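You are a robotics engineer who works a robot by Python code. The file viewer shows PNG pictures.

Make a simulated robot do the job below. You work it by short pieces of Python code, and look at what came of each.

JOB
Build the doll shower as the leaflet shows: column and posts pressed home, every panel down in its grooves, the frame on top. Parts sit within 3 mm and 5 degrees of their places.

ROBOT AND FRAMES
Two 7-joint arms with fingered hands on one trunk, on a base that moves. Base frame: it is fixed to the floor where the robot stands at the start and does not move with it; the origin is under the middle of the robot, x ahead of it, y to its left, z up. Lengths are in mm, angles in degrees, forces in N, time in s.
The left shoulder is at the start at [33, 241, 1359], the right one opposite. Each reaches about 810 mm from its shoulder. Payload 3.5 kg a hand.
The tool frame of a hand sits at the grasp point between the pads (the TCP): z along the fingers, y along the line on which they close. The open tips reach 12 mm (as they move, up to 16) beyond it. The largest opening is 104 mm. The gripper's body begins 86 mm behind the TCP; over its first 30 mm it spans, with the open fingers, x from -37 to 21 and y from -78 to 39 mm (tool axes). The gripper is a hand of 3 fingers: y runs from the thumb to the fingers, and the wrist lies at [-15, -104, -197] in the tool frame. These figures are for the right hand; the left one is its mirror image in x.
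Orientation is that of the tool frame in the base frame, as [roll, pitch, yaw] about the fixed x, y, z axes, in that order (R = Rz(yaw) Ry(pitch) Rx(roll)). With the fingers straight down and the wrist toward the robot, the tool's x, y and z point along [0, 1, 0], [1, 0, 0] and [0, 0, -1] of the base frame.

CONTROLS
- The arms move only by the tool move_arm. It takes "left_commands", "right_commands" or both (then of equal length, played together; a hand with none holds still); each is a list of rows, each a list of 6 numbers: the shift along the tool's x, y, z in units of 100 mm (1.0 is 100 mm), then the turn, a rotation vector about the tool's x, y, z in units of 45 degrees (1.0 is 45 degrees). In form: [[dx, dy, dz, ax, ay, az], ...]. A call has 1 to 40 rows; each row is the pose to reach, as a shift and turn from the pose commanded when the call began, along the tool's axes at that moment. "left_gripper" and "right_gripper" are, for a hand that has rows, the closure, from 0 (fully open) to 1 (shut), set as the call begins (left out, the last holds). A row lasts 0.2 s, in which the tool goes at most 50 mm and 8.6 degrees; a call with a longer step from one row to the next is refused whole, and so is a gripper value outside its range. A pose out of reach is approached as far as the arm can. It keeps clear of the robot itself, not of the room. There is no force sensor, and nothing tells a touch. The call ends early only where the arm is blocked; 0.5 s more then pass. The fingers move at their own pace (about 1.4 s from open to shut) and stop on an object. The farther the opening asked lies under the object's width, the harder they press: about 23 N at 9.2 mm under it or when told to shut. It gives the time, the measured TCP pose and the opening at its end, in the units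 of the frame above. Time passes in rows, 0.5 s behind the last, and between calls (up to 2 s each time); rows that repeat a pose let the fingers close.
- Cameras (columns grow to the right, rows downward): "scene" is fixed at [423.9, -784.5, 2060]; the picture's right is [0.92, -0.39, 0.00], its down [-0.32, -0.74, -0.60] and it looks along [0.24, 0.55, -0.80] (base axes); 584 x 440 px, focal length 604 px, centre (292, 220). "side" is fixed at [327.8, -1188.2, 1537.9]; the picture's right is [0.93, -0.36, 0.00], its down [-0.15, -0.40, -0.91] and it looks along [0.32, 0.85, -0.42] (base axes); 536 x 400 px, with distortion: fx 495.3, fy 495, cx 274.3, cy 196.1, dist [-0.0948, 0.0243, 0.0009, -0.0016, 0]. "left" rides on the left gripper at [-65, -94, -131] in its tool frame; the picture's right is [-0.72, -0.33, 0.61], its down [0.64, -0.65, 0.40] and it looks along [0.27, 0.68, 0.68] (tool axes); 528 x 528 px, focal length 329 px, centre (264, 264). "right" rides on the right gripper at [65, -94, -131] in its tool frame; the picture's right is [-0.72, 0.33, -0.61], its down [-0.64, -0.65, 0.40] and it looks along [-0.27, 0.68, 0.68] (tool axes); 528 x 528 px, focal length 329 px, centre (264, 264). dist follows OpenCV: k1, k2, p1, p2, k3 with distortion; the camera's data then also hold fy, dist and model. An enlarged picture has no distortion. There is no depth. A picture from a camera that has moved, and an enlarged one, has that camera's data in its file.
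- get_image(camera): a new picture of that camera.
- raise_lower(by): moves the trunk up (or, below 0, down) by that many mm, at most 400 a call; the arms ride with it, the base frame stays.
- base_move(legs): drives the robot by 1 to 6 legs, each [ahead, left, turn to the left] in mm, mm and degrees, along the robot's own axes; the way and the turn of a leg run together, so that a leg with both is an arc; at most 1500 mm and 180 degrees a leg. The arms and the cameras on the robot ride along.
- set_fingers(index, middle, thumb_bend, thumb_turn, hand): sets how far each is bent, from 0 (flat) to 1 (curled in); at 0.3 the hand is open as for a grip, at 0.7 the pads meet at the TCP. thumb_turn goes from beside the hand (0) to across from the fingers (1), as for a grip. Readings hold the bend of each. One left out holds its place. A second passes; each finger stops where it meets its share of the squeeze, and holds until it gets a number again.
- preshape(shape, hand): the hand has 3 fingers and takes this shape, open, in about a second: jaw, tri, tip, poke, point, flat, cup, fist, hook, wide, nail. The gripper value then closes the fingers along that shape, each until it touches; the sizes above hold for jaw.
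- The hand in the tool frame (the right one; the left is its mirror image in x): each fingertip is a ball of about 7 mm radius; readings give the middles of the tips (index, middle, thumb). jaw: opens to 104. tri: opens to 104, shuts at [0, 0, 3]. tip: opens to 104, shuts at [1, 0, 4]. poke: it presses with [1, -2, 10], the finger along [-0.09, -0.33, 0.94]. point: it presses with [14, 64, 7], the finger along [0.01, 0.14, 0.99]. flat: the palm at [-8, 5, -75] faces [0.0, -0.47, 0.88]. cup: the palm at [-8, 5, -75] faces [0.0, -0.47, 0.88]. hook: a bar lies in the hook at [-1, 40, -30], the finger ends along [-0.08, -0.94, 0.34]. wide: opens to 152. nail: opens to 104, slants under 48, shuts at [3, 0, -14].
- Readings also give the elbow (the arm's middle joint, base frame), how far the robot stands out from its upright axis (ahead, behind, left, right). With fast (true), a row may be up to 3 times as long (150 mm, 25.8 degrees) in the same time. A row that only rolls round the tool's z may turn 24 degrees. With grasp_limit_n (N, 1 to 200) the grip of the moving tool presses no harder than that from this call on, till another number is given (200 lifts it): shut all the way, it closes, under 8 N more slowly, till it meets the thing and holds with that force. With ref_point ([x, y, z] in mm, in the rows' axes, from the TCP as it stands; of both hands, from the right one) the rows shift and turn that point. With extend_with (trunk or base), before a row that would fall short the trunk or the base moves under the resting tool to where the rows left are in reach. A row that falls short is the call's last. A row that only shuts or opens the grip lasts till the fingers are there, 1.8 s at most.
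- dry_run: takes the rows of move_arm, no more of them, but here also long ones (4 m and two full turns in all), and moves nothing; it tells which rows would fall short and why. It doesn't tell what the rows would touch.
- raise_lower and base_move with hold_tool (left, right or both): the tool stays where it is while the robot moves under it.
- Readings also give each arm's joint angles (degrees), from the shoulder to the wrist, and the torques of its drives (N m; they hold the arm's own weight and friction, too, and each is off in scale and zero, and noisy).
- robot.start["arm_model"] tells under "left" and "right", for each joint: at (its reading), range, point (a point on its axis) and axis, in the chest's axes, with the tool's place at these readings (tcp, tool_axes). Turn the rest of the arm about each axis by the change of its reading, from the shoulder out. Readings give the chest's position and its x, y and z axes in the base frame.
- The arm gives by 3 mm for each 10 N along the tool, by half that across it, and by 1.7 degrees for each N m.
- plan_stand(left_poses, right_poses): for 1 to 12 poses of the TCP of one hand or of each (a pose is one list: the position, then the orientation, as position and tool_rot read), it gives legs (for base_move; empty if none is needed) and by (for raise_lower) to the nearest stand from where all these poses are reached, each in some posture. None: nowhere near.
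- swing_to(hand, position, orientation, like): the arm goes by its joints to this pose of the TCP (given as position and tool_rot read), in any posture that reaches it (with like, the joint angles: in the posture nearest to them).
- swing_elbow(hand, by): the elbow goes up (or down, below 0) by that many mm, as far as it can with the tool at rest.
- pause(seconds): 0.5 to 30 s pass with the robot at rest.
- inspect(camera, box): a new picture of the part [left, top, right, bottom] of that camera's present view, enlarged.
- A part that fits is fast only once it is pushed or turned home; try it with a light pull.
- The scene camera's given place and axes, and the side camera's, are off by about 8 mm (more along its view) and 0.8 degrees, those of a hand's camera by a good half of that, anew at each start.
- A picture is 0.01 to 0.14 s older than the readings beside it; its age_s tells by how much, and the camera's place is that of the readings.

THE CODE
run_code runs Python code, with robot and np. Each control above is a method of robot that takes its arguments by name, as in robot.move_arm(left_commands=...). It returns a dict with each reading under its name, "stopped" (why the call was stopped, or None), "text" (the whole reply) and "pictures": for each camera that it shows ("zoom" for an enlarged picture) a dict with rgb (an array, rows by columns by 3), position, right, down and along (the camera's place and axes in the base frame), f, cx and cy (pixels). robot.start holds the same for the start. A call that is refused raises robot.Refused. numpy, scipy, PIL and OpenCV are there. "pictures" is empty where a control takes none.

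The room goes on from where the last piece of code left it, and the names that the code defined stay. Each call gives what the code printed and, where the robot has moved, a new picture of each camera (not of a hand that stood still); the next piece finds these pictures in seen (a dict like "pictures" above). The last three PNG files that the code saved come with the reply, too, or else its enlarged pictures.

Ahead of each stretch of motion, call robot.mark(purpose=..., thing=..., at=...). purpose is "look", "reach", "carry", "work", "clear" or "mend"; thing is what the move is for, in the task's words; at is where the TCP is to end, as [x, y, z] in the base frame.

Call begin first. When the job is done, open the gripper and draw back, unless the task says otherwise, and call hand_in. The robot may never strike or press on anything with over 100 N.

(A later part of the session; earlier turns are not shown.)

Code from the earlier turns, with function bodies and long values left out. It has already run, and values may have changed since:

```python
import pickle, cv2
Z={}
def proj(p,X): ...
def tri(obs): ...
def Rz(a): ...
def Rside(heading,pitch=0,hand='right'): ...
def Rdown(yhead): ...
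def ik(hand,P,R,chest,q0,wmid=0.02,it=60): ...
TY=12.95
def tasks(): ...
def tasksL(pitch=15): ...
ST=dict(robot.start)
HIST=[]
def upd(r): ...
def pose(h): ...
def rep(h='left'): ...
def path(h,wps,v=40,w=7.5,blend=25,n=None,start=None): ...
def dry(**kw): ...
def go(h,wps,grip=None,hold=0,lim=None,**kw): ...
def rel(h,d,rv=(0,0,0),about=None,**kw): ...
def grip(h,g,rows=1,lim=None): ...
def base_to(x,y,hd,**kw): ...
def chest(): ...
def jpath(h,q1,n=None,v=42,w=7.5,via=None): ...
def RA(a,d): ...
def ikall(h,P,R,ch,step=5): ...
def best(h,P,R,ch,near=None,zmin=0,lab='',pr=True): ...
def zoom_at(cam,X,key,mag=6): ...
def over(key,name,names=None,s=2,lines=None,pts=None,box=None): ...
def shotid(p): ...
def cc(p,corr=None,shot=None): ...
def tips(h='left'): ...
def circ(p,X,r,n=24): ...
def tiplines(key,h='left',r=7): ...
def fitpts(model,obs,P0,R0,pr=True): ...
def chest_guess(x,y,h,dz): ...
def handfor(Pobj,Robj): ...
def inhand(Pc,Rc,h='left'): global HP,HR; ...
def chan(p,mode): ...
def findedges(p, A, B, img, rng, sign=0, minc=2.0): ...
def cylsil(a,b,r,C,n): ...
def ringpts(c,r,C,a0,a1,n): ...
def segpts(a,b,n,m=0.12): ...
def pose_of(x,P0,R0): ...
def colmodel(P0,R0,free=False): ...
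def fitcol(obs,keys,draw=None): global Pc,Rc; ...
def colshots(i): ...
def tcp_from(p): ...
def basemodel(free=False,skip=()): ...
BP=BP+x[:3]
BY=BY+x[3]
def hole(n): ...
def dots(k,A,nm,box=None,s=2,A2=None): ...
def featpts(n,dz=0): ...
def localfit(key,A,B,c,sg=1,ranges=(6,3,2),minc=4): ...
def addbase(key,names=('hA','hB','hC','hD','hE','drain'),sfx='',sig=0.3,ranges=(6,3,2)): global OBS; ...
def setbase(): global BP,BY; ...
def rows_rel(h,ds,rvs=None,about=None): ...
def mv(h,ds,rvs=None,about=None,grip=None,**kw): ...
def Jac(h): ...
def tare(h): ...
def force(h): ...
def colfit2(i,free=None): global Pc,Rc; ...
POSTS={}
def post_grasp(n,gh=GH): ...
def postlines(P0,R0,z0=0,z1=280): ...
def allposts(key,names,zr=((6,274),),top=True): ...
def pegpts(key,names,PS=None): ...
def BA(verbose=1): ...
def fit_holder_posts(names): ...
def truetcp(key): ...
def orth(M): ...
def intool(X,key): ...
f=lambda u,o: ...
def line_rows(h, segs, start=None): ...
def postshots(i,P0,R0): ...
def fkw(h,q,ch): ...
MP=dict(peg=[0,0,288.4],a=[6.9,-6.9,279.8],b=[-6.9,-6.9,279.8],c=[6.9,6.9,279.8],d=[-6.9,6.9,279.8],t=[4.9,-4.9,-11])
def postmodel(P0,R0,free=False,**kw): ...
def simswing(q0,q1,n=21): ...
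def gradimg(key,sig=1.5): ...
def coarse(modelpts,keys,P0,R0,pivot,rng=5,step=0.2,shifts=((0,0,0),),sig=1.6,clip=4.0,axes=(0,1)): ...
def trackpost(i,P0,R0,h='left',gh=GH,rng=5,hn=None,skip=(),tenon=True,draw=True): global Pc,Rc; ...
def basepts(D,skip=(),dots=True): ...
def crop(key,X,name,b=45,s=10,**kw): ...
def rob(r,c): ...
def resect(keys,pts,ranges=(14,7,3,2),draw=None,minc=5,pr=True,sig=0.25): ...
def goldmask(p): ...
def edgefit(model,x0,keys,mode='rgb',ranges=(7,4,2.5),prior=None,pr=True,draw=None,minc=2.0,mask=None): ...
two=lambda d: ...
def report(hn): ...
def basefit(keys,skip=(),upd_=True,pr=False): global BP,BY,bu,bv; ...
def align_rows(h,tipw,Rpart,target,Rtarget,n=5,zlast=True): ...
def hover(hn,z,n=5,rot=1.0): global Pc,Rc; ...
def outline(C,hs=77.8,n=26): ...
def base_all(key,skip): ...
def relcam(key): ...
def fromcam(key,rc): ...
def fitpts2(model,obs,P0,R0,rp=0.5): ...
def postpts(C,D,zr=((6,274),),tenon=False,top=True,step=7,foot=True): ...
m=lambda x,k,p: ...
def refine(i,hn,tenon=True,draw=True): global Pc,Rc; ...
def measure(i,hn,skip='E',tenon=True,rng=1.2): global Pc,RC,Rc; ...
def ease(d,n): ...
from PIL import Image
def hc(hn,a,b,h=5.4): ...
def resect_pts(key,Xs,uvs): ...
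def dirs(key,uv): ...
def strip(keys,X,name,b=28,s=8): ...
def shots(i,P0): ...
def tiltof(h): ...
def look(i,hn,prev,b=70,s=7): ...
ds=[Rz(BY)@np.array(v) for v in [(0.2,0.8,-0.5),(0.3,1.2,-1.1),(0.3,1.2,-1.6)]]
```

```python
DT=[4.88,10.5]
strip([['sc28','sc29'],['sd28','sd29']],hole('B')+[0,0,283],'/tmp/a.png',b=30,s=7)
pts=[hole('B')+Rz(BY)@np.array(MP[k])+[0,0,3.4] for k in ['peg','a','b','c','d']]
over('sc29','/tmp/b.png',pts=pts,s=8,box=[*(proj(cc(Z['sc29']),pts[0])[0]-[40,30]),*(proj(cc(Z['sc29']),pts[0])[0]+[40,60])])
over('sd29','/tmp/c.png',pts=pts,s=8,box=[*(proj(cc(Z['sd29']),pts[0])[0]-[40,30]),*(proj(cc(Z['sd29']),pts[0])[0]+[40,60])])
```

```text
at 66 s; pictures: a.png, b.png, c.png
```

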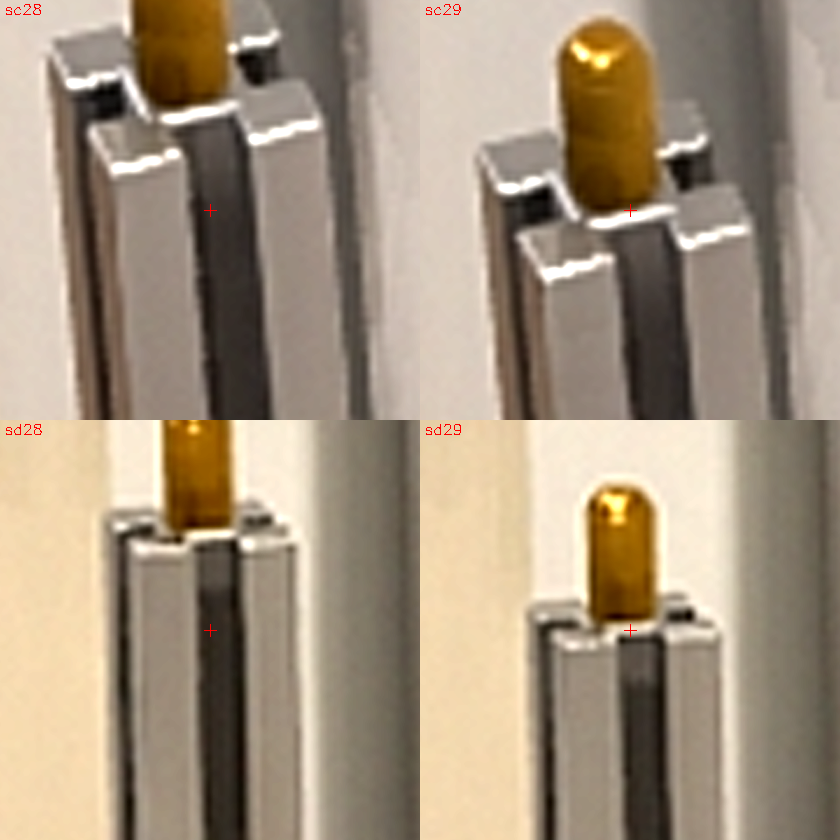

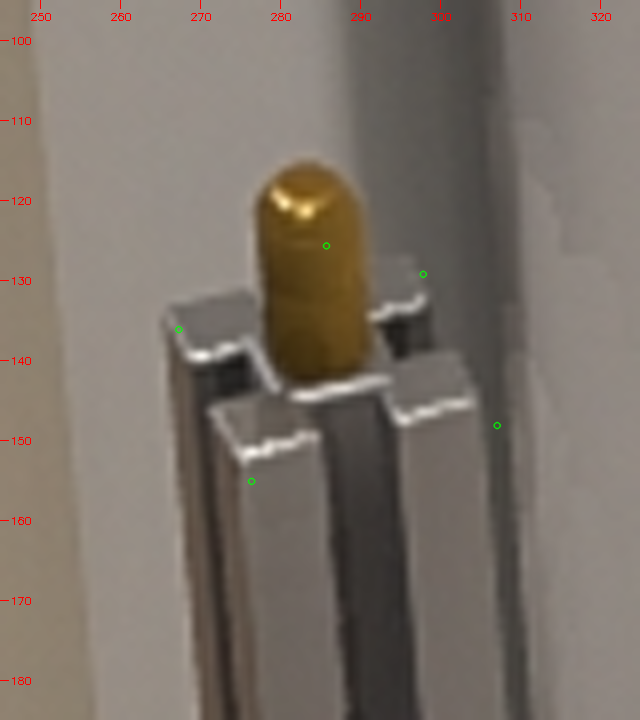

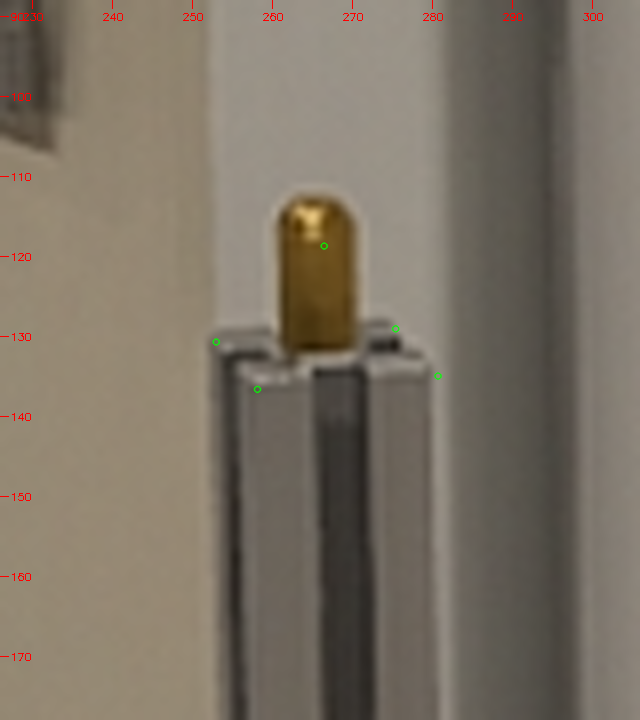

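```python
robot.mark(purpose='work',thing='post',at=[808,441,994])
tare('left')
mv('left',[Rz(BY)@[0,-0.04*z,-z] for z in (1.5,3.5,6,8.5,11,13)]);rep();force('left')
look(30,'B',23)
```

```text
t 67.2 left [808.8, 440.3, 994.3] [-161.5, 84.8, -162.1] w 5.4 
  q [2.9, 37.8, 13.1, 114.8, -22.1, -49.0, 145.6] tq [-1.09, 4.55, 1.1, -0.64, 0.88, -1.42, -0.46] elbow [341.7, 350.3, 919.9] 
  tips [[-4.3, 6.4, 2.8], [11.0, 8.0, 4.1], [-1.1, -15.3, 3.0]] base [258.5, -81.6, -0.5] chest [318.9, -82.4, 1160.1] [0.1667, -0.0018, 0.986]
  force on the world ~ [ -2.4  -0.5 -14.1] res [ 0.6  0.1  0.2  0.3  0.4 -0.2  0. ]
l30b [105, 323] 7
at 67 s; pictures: scene, left, side, b.png, a.png
```

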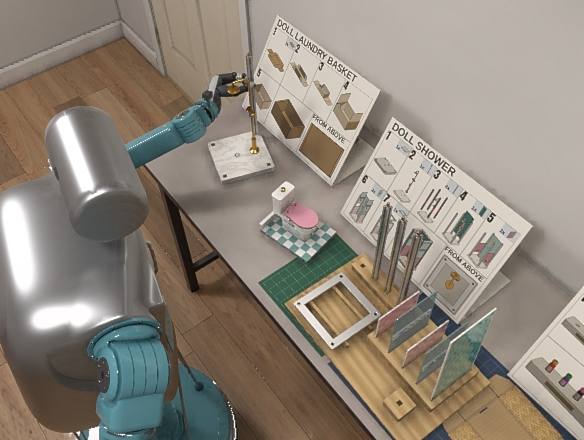

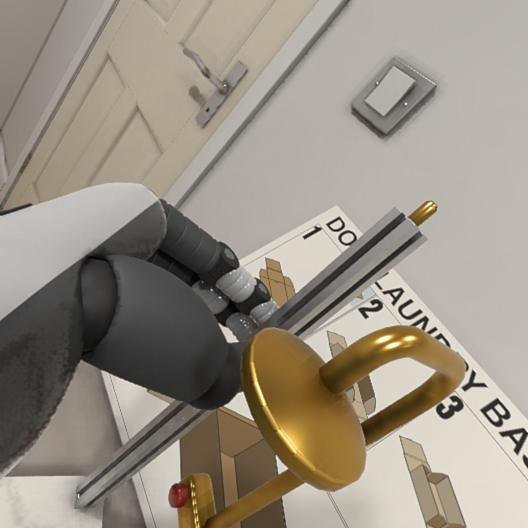

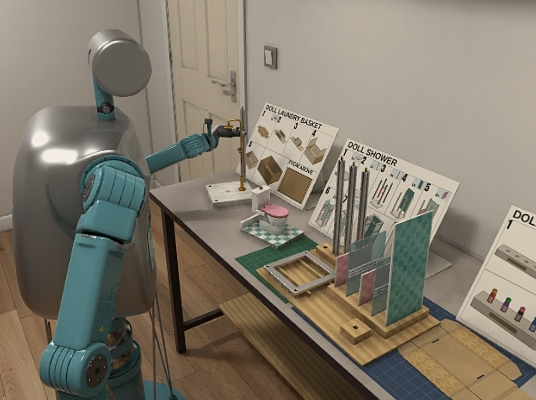

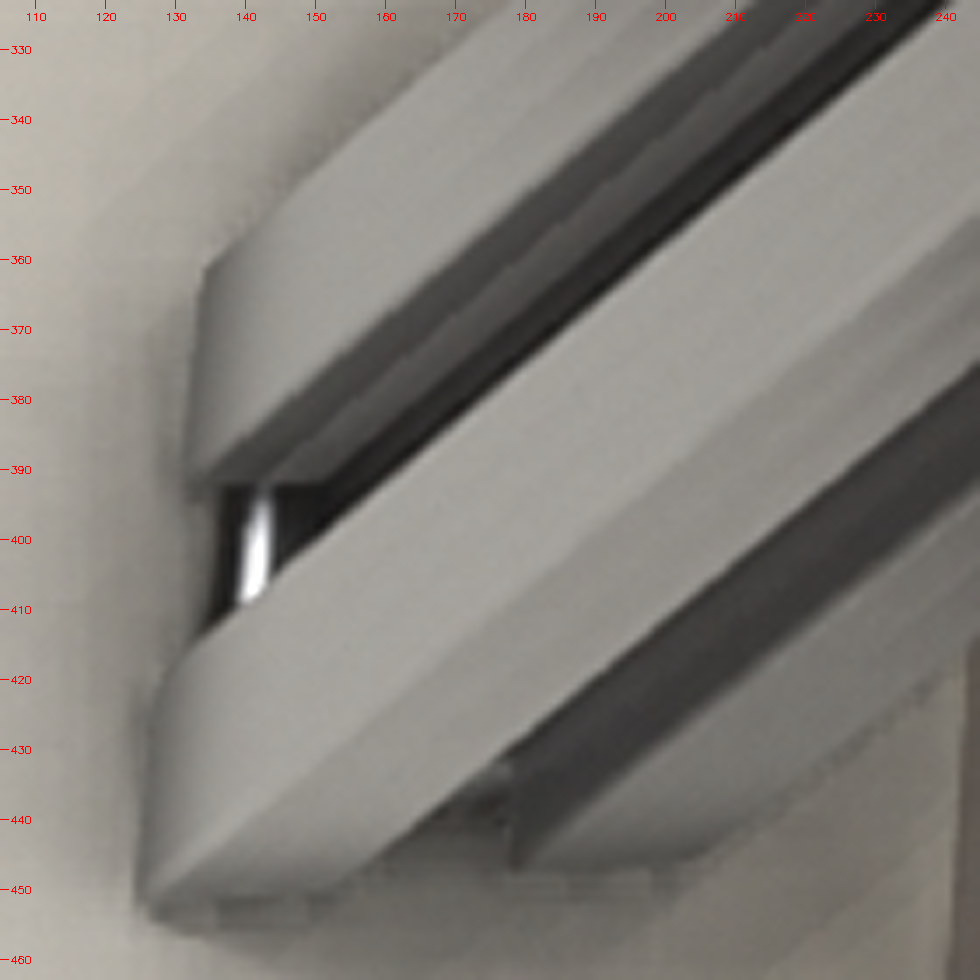

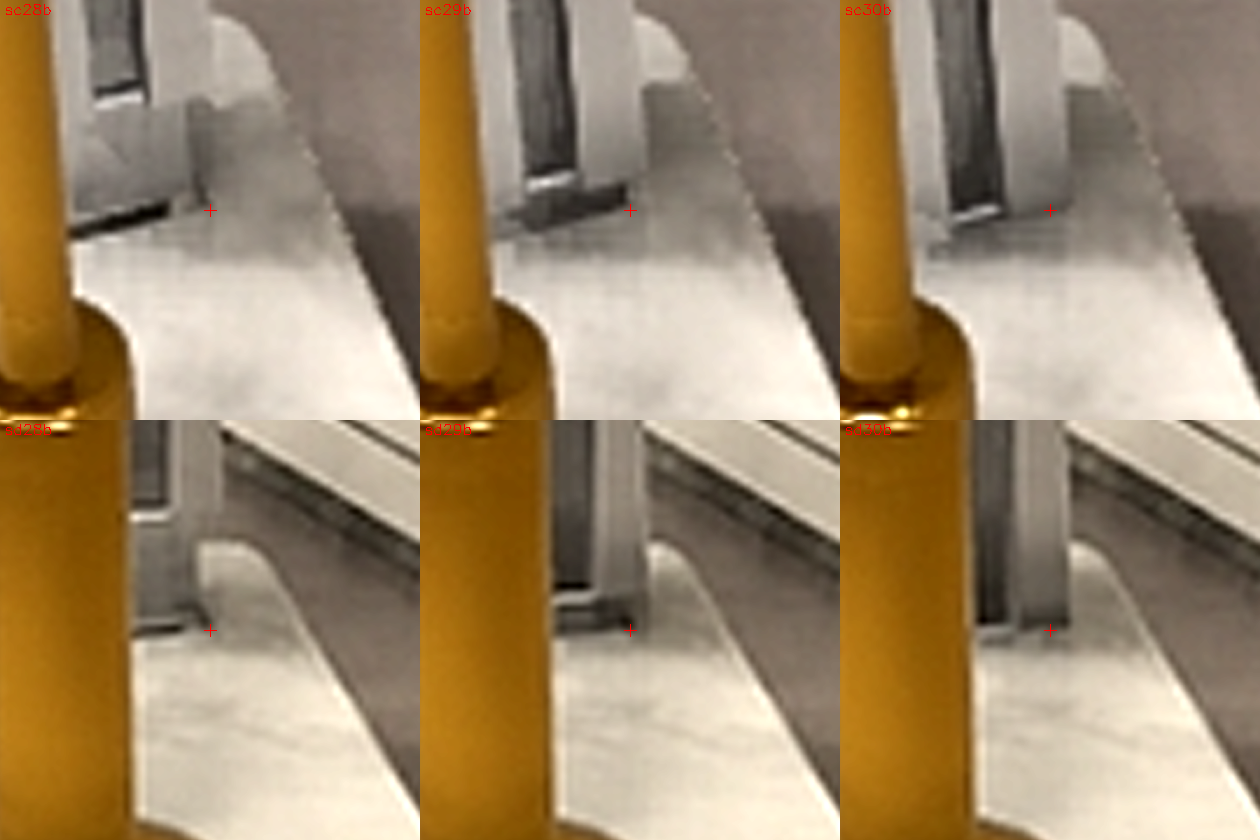

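```python
def topview(i,hn,dz=0,name='/tmp/b.png'):
    pts=[hole(hn)+Rz(BY)@np.array(MP[k])+[0,0,dz] for k in ['a','b','c','d']];L=[]
    for k in (f'sc{i}',f'sd{i}'):
        c=proj(cc(Z[k]),hole(hn)+[0,0,280])[0];L.append(over(k,None,pts=pts,s=8,box=[c[0]-35,c[1]-40,c[0]+35,c[1]+30]))
    h=min(l.shape[0] for l in L);Image.fromarray(np.hstack([l[:h] for l in L])).save(name)
topview(30,'B')
for h in HIST[:40]:
    print(h['clock'],h['left_position'],h['left_joint torques'],h['left_gripper_width'])
```

```text
5.0 [436.1, 160.4, 1129.0] [3.29, 0.6, 0.92, 5.04, -0.29, 0.89, -0.06] 43.5
8.0 [704.9, -345.2, 1129.1] [2.73, 1.18, 1.14, 4.97, -0.39, 0.91, -0.02] 43.5
10.9 [704.2, -343.5, 928.8] [0.23, -0.26, -0.75, 4.9, 0.15, 1.06, -0.02] 43.5
13.1 [798.8, -438.9, 844.9] [5.18, -3.19, -0.87, 5.31, -0.17, 0.85, -0.08] 43.5
14.4 [799.3, -439.2, 845.8] [4.62, -2.22, -0.85, 5.21, -0.23, 0.93, -0.03] 17.9
18.4 [773.6, -415.0, 994.5] [5.63, -0.69, 1.41, 4.28, -0.63, 0.91, -0.01] 4.6
21.1 [770.3, 8.7, 993.5] [5.9, -0.58, 1.48, 4.38, -0.57, 0.96, 0.0] 4.1
26.0 [785.8, 378.4, 866.2] [6.22, 13.66, 6.58, 1.28, 0.98, 0.39, -0.04] 4.1
28.0 [787.7, 374.3, 847.6] [6.84, 13.46, 6.18, 0.57, 0.52, 0.51, 0.07] 4.1
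29.7 [787.6, 376.7, 841.0] [6.51, 13.13, 6.47, 0.86, 0.71, 0.31, 0.02] 4.1
31.2 [787.7, 377.1, 834.3] [3.99, 12.6, 4.58, -0.43, -0.11, -0.5, -0.25] 4.1
32.3 [788.1, 375.9, 831.9] [1.28, 10.55, 0.2, -2.34, -1.92, -1.91, -0.58] 4.5
33.7 [787.6, 376.9, 835.2] [8.59, 15.13, 8.63, 0.97, 1.59, 0.43, 0.25] 4.2
34.8 [787.3, 378.1, 835.5] [6.1, 12.77, 6.07, 0.7, 0.59, 0.39, 0.0] 26.1
40.9 [880.1, -67.6, 1010.4] [13.86, 0.67, 7.19, 0.77, -0.44, 0.47, -0.09] 37.4
42.3 [890.8, -100.9, 1005.4] [13.75, -0.02, 7.38, 0.34, -0.48, 0.46, -0.07] 37.4
43.8 [890.7, -100.7, 1005.4] [13.7, 0.26, 7.39, 0.52, -0.66, 0.31, -0.01] 11.1
46.5 [859.8, -62.7, 1135.4] [13.38, -0.69, 7.8, -1.05, -0.18, 0.83, -0.05] 5.9
49.1 [850.3, -19.7, 1163.9] [13.25, 0.55, 8.48, 0.11, -0.04, 1.01, -0.01] 5.2
55.2 [807.7, 439.8, 1010.9] [6.06, 9.17, 4.94, 3.91, -1.02, 0.5, -0.03] 5.4
56.4 [806.8, 441.7, 1007.6] [6.14, 8.68, 4.9, 3.7, -1.11, 0.66, 0.01] 5.4
57.3 [809.0, 439.5, 1008.1] [5.93, 8.75, 4.97, 3.78, -1.0, 0.61, -0.01] 5.4
58.4 [808.4, 440.3, 1007.4] [3.93, 7.76, 3.81, 3.32, -0.63, 0.26, -0.11] 5.4
59.6 [806.6, 441.8, 1008.1] [6.16, 9.71, 5.08, 4.03, -0.95, 0.54, -0.05] 5.4
60.4 [807.4, 445.4, 1008.7] [5.94, 9.74, 5.09, 3.88, -0.91, 0.51, -0.03] 5.4
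62.1 [808.3, 444.7, 1006.0] [3.13, 7.82, 2.93, 1.78, 0.15, -0.12, -0.25] 5.4
63.5 [807.9, 438.0, 1008.3] [5.3, 8.64, 4.92, 3.99, -1.16, 0.7, 0.05] 5.4
64.4 [807.6, 442.0, 1007.2] [6.16, 8.65, 4.7, 3.79, -1.13, 0.65, 0.01] 5.4
65.7 [808.5, 441.5, 999.4] [5.26, 8.6, 5.17, 4.14, -1.13, 0.68, 0.03] 5.4
67.2 [808.8, 440.3, 994.3] [-1.09, 4.55, 1.1, -0.64, 0.88, -1.42, -0.46] 5.4
at 67 s; pictures: b.png
```

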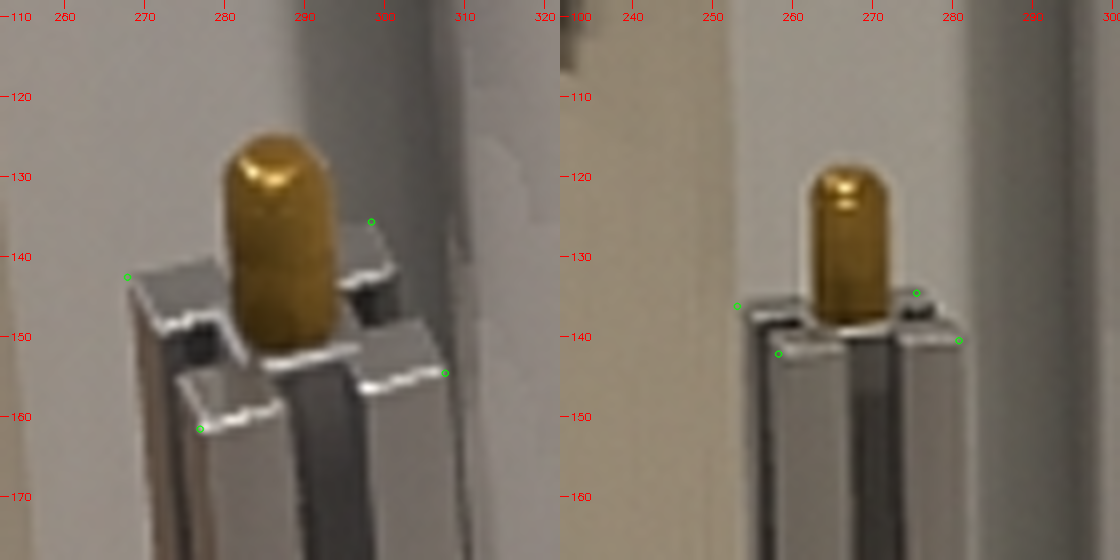

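```python
mv('left',[[0,0,z] for z in (3,7,10,11)]);rep();force('left')
look(31,'B',23);topview(31,'B',name='/tmp/c.png')
basefit(['sc31c','sd31c'],'EB',upd_=False)
```

```text
t 68.2 left [808.4, 441.0, 995.2] [-160.3, 83.9, -160.6] w 5.2 
  q [3.0, 38.9, 12.9, 115.7, -20.5, -50.9, 145.2] tq [5.82, 9.91, 5.92, 4.33, -1.27, 0.32, 0.02] elbow [341.2, 352.1, 925.6] 
  tips [[-4.3, 6.4, 2.8], [11.0, 8.0, 4.1], [1.0, -15.3, 2.7]] base [258.5, -81.6, -0.5] chest [318.9, -81.9, 1159.8] [0.1678, -0.0009, 0.9858]
  force on the world ~ [-1.   1.3  1.1] res [ 0.2  0.9 -0.2  0.2  0.1 -0.2 -0.1]
l31b [109, 326] 7
base shift [0.24 0.27 0.   0.28]
at 68 s; pictures: scene, side, b.png, a.png, c.png
```

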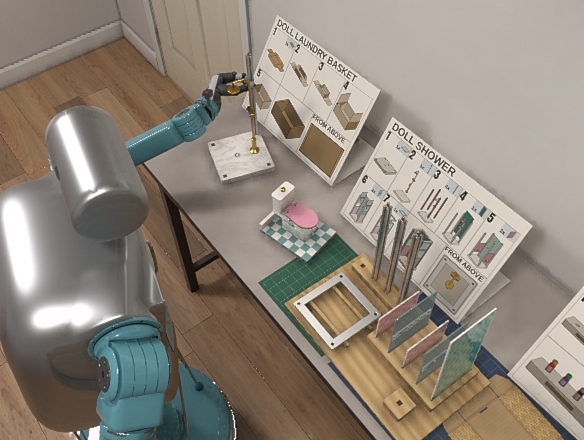

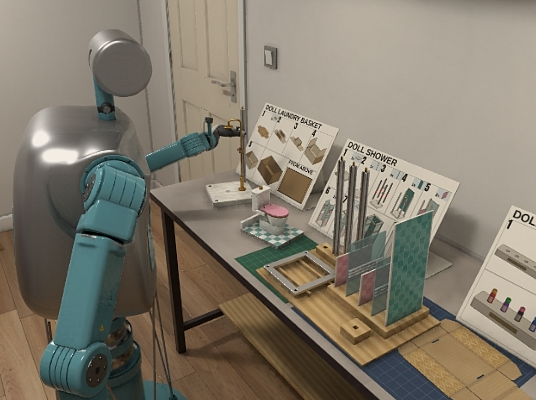

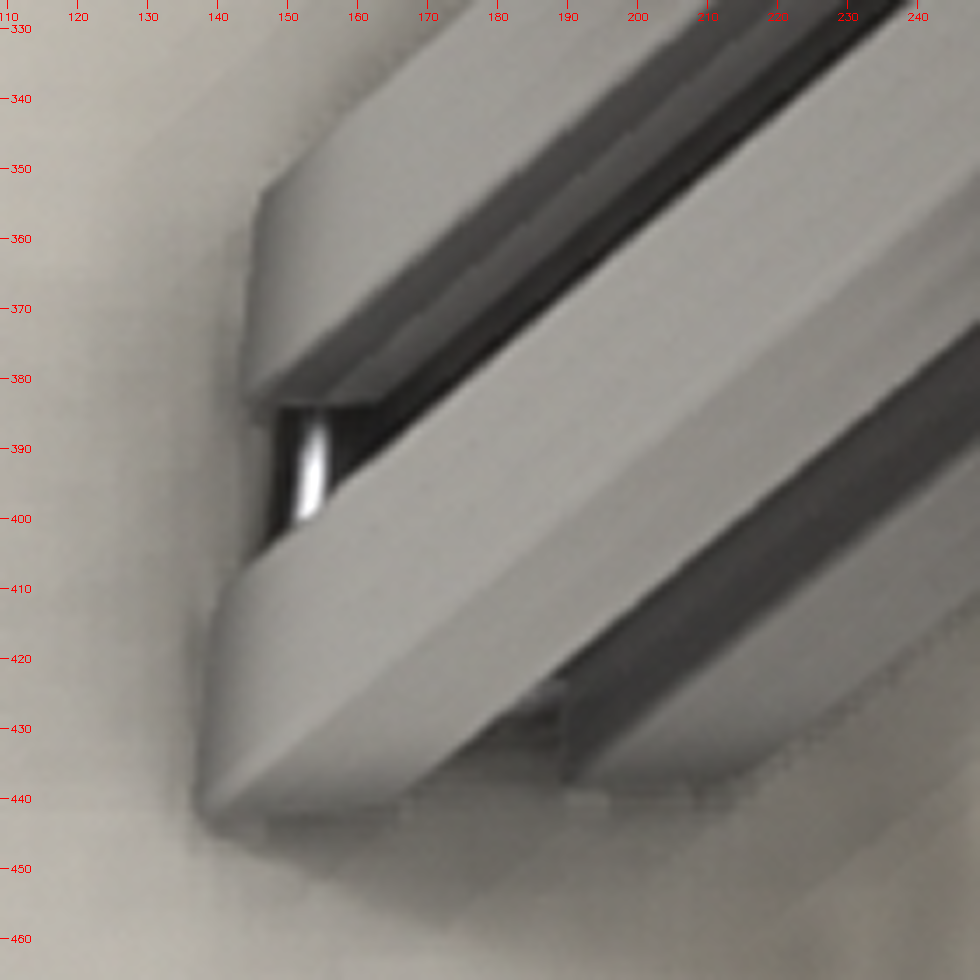

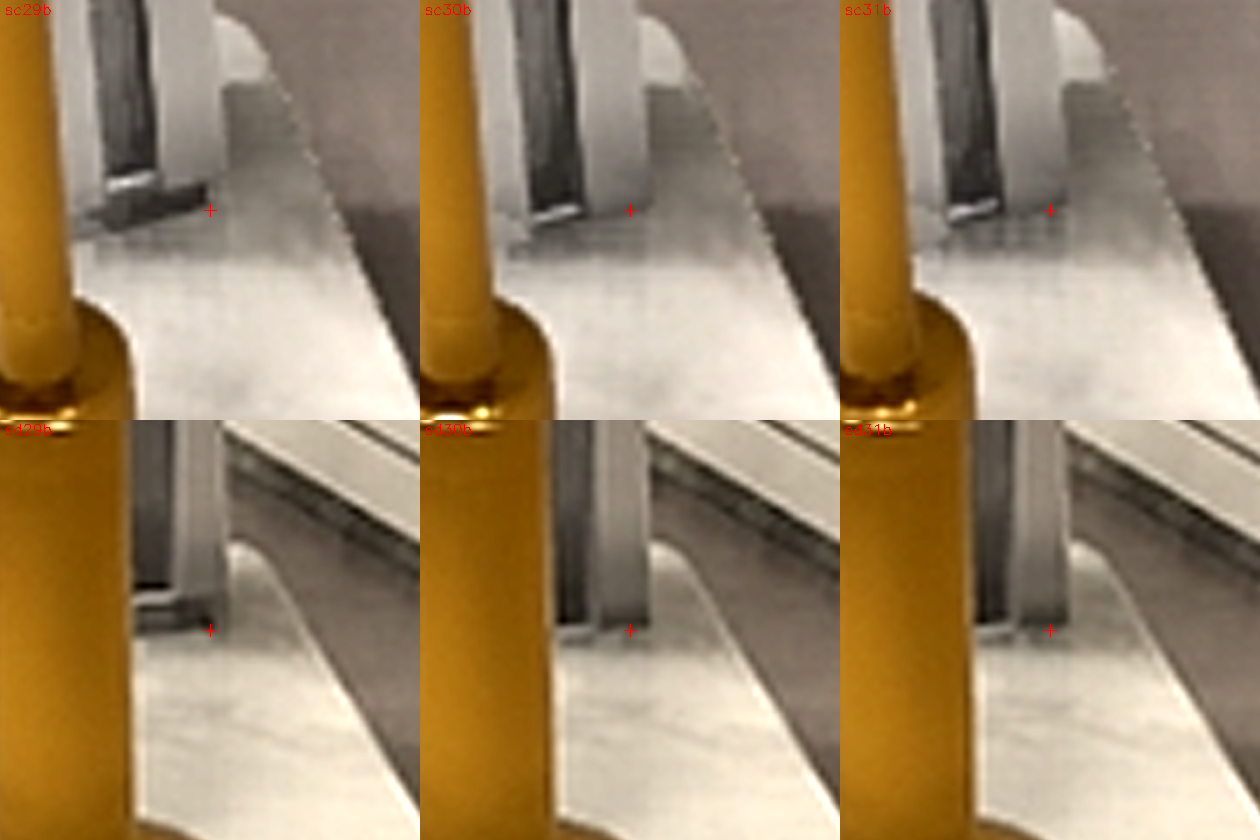

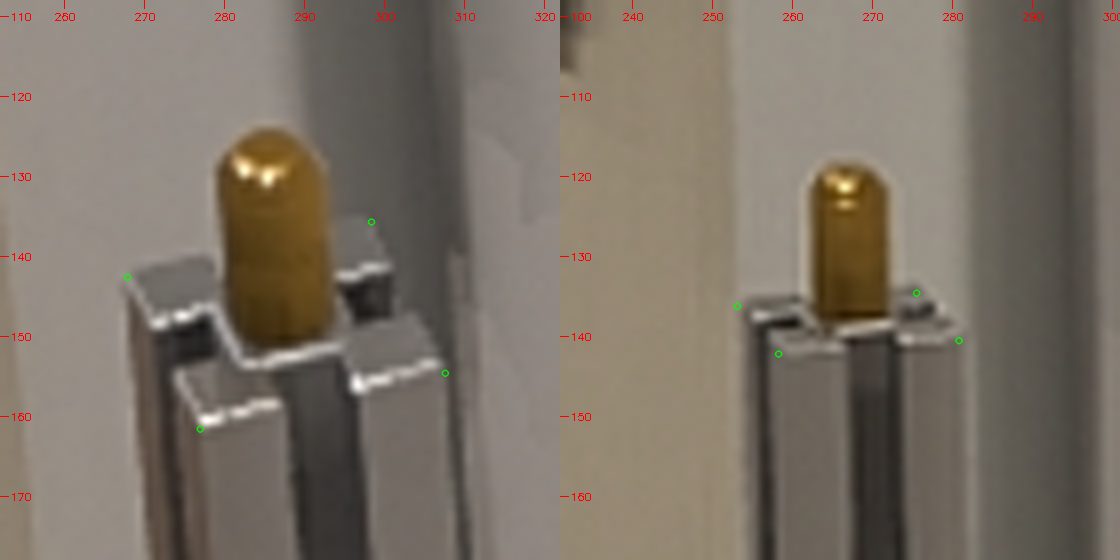

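```python
mv('left',[[0,0,z] for z in (1.5,3)]);rep();force('left')
look(32,'B',23);topview(32,'B',name='/tmp/c.png')
basefit(['sc32c','sd32c'],'EB',upd_=False)
```

```text
t 69.0 left [807.9, 441.0, 997.3] [-160.3, 83.9, -160.6] w 5.2 
  q [3.0, 39.1, 13.1, 116.0, -20.1, -51.3, 144.9] tq [9.0, 11.49, 7.46, 5.9, -2.09, 1.29, 0.23] elbow [339.6, 352.3, 927.5] 
  tips [[-4.3, 6.4, 2.8], [11.0, 8.0, 4.1], [1.0, -15.3, 2.7]] base [258.5, -81.6, -0.5] chest [318.9, -81.6, 1159.8] [0.1678, -0.0007, 0.9858]
  force on the world ~ [3.2 2.4 6.7] res [ 0.1  0.6 -0.4  0.1 -0.1 -0.1 -0.1]
l32b [110, 325] 7
base shift [0.99 2.22 0.   0.53]
at 69 s; pictures: scene, side, b.png, a.png, c.png
```

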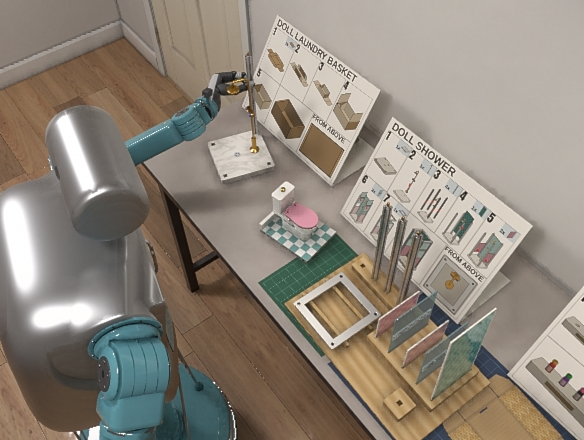

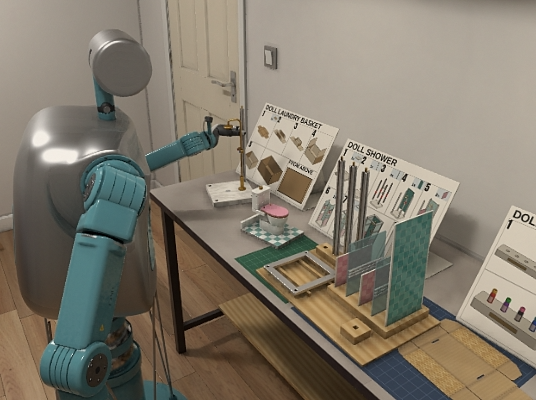

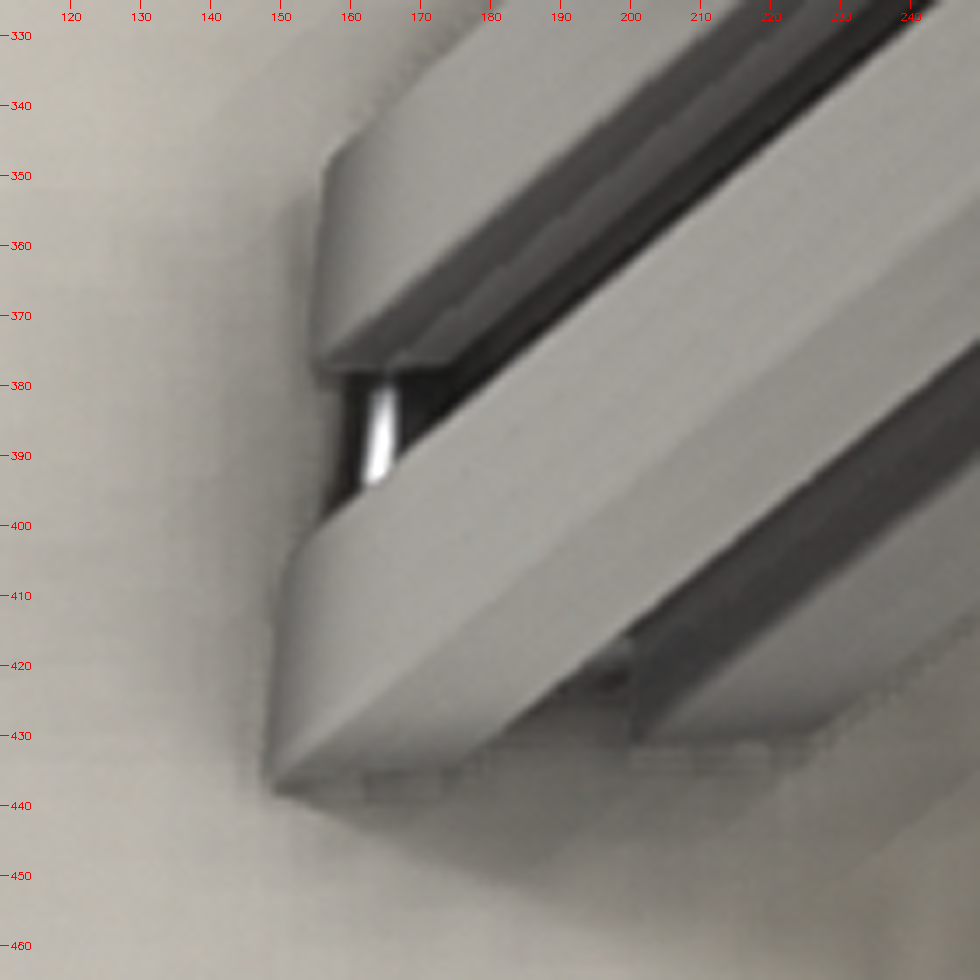

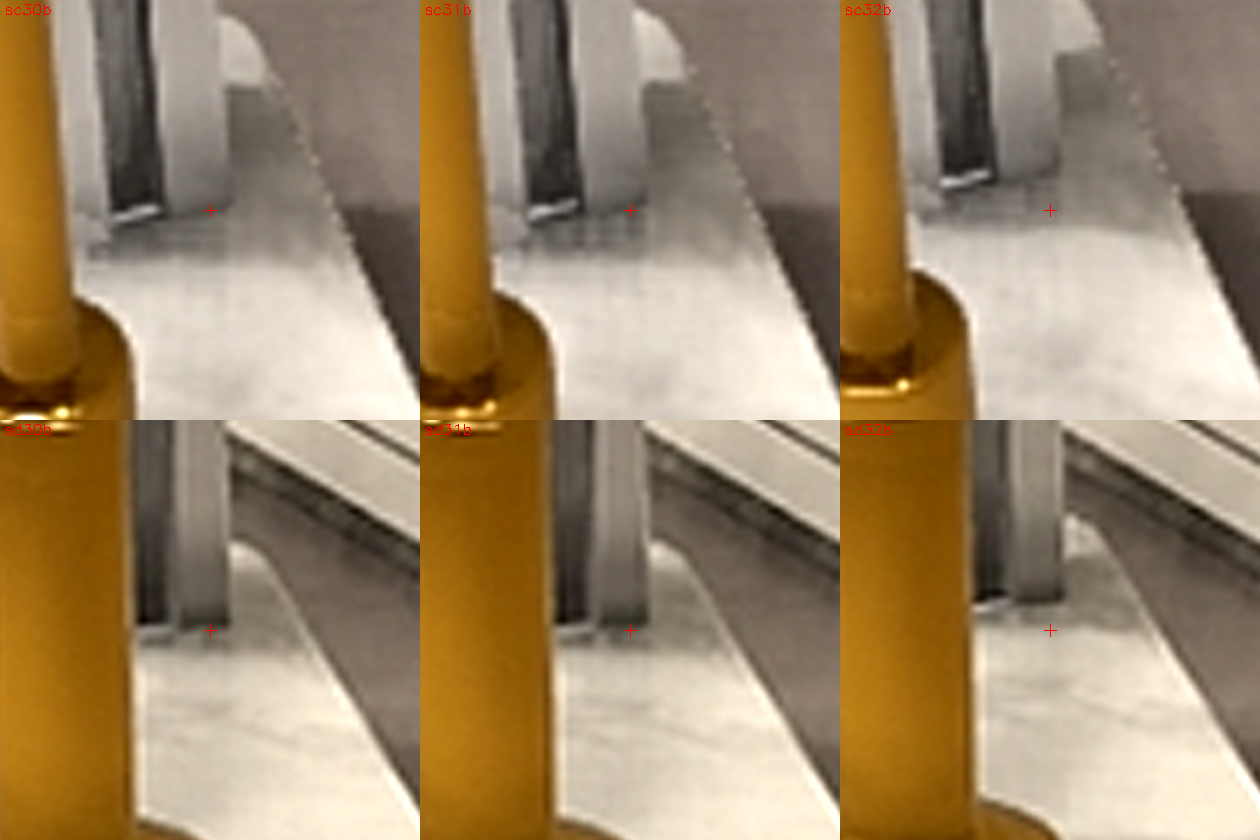

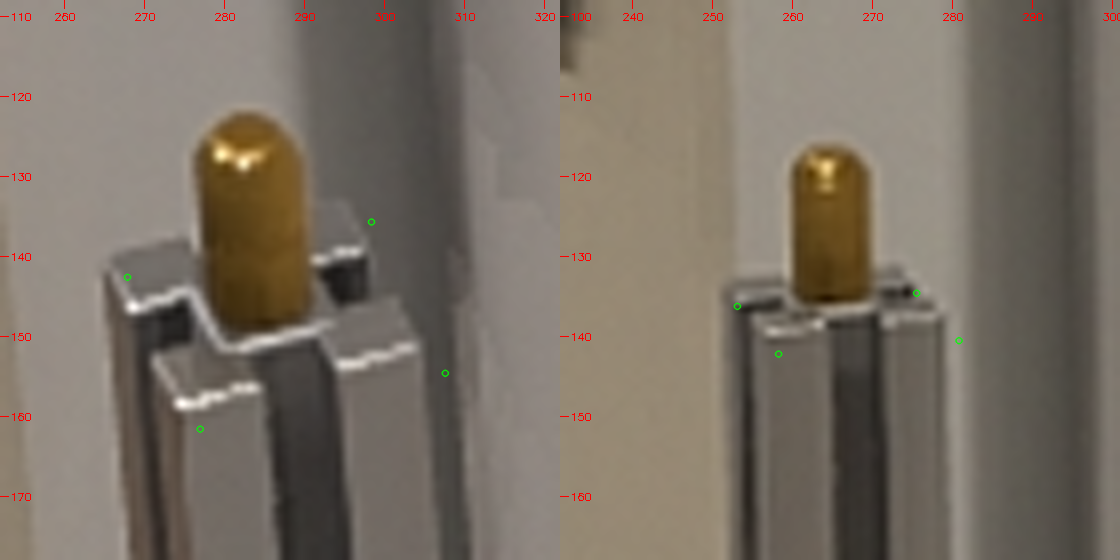

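```python
def full(cam):
    p=dict(robot.get_image(camera=cam)['pictures'][cam]);p['cam']=cam;return p
SC=full('scene');SD=full('side')
def und(uv):
    K=np.array([[495.3,0,274.3],[0,495,196.1],[0,0,1]]);return cv2.undistortPoints(np.array([[uv]],float),K,np.array([-0.0948,0.0243,0.0009,-0.0016,0]),P=K)[0,0]
def T2(a,b): return tri([(cc(SC),np.array(a)/2),(cc(SD),und(np.array(b)/2))])
LF={}
for n,a,b in [('sTL',(785,235),(697,278)),('sTR',(1064,452),(918,364)),('lTL',(555,30),(533,206)),('lTR',(759,182),(678,256)),('sBL',(682,428),(617,451)),('lBR',(664,371),(606,421)),('seat',(603,432),(550,422)),('btn',(567,378),(521,376))]:
    LF[n],e=T2(a,b);print(n,LF[n],e)
def sd_box(X,c,R,hf):
    q=np.abs((X-c)@R)-hf;return np.linalg.norm(np.maximum(q,0),axis=1)+np.minimum(q.max(1),0)
def board(bl,br,tl,th=4):
    bl,br,tl=[np.array(v,float) for v in(bl,br,tl)];u=br-bl;L=np.linalg.norm(u);u/=L;w=tl-bl;w-=u*(w@u);H=np.linalg.norm(w);w/=H
    return (bl+u*L/2+w*H/2,np.c_[u,np.cross(w,u),w],np.array([L/2,th/2,H/2]))
def bx(c,yaw,hf): return (np.array(c,float),Rz(yaw),np.array(hf,float))
PLACED=['B'];TRAYP=['P2','P3','P4']
PAN={'pink1':(np.array([882,-273.5,0.]),100),'glass1':(np.array([892,-314,0.]),160),'pink2':(np.array([902,-359,0.]),100),'glass2':(np.array([912,-403,0.]),160),'green':(np.array([919,-440,0.]),268)}
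SHP={}
FRAME_ON_TRAY=True
def world():
    W={}
    W['table']=bx([0.965*991,0.26*991,685],15.1,[400,1500,100])
    W['plate']=bx(BP-[0,0,7.5],BY,[78,78,7.5])
    b=lambda x,y,z:BP+Rz(BY)@np.array([x,y,z],float)
    W['rod']=bx(b(42,0,130),BY,[3,3,130]);W['sleeve']=bx(b(42,0,25),BY,[7,7,25]);W['valve']=bx(b(37,0,150.5),BY,[11,21,7])
    W['neck']=bx(b(21,0,259),BY,[24,3,7]);W['head']=bx(b(0,0,243),BY,[14,14,5]);W['head2']=bx(b(0,0,243),BY+45,[14,14,5])
    for n in PLACED: W['post'+n]=bx(hole(n)+[0,0,140],BY,[7,7,140]);W['peg'+n]=bx(hole(n)+[0,0,286],BY,[3,3,6])
    for n in TRAYP: W[n]=bx(POSTS[n][0]+[0,0,146],TY,[7,7,146])
    for n,(c,H) in PAN.items(): W[n]=bx(c+[0,0,798+H/2],TY,[60,3,H/2])
    for n,(c,yaw,H) in SHP.items(): W[n]=bx(b(*c),BY+yaw,[60,1.5,H/2])
    W['tray']=bx([835,-290,797],TY,[160,230,12])
    W['tank']=bx([767,111,856],26,[30,18,76]);W['bowl']=bx([790,55,830],26,[32,50,48]);W['tiles']=bx([790,70,790],26,[58,80,12])
    W['lfS']=board([918,84,785],[1024,-323,785],LF['sTL']);W['lfL']=board([817,585,785],[938,182,785],LF['lTL'])
    return W
def corners(b): 
    c,R,hf=b;return np.array([c+R@(hf*[i,j,k]) for i in(-1,1) for j in(-1,1) for k in(-1,1)])
EDG=[(0,1),(2,3),(4,5),(6,7),(0,2),(1,3),(4,6),(5,7),(0,4),(1,5),(2,6),(3,7)]
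Z['SC']=SC
L=[(corners(b)[i],corners(b)[j]) for n,b in world().items() if n!='table' for i,j in EDG]
over('SC','/tmp/a.png',lines=L,s=3,box=[180,0,584,440])
```

```text
sTL [1062.74  120.54 1042.79] [1.1, 1.1]
sTR [1165.41 -285.98 1047.46] [0.2, 0.2]
lTL [ 967.2   623.56 1043.  ] [0.7, 0.7]
lTR [1074.35  210.09 1051.14] [1.3, 1.3]
sBL [919.9   84.42 777.75] [0.7, 0.7]
lBR [940.66 181.27 781.96] [0.9, 0.9]
seat [794.32  59.93 863.7 ] [0.0, 0.0]
btn [768.61 114.87 920.7 ] [1.2, 1.2]
at 69 s; pictures: a.png
```

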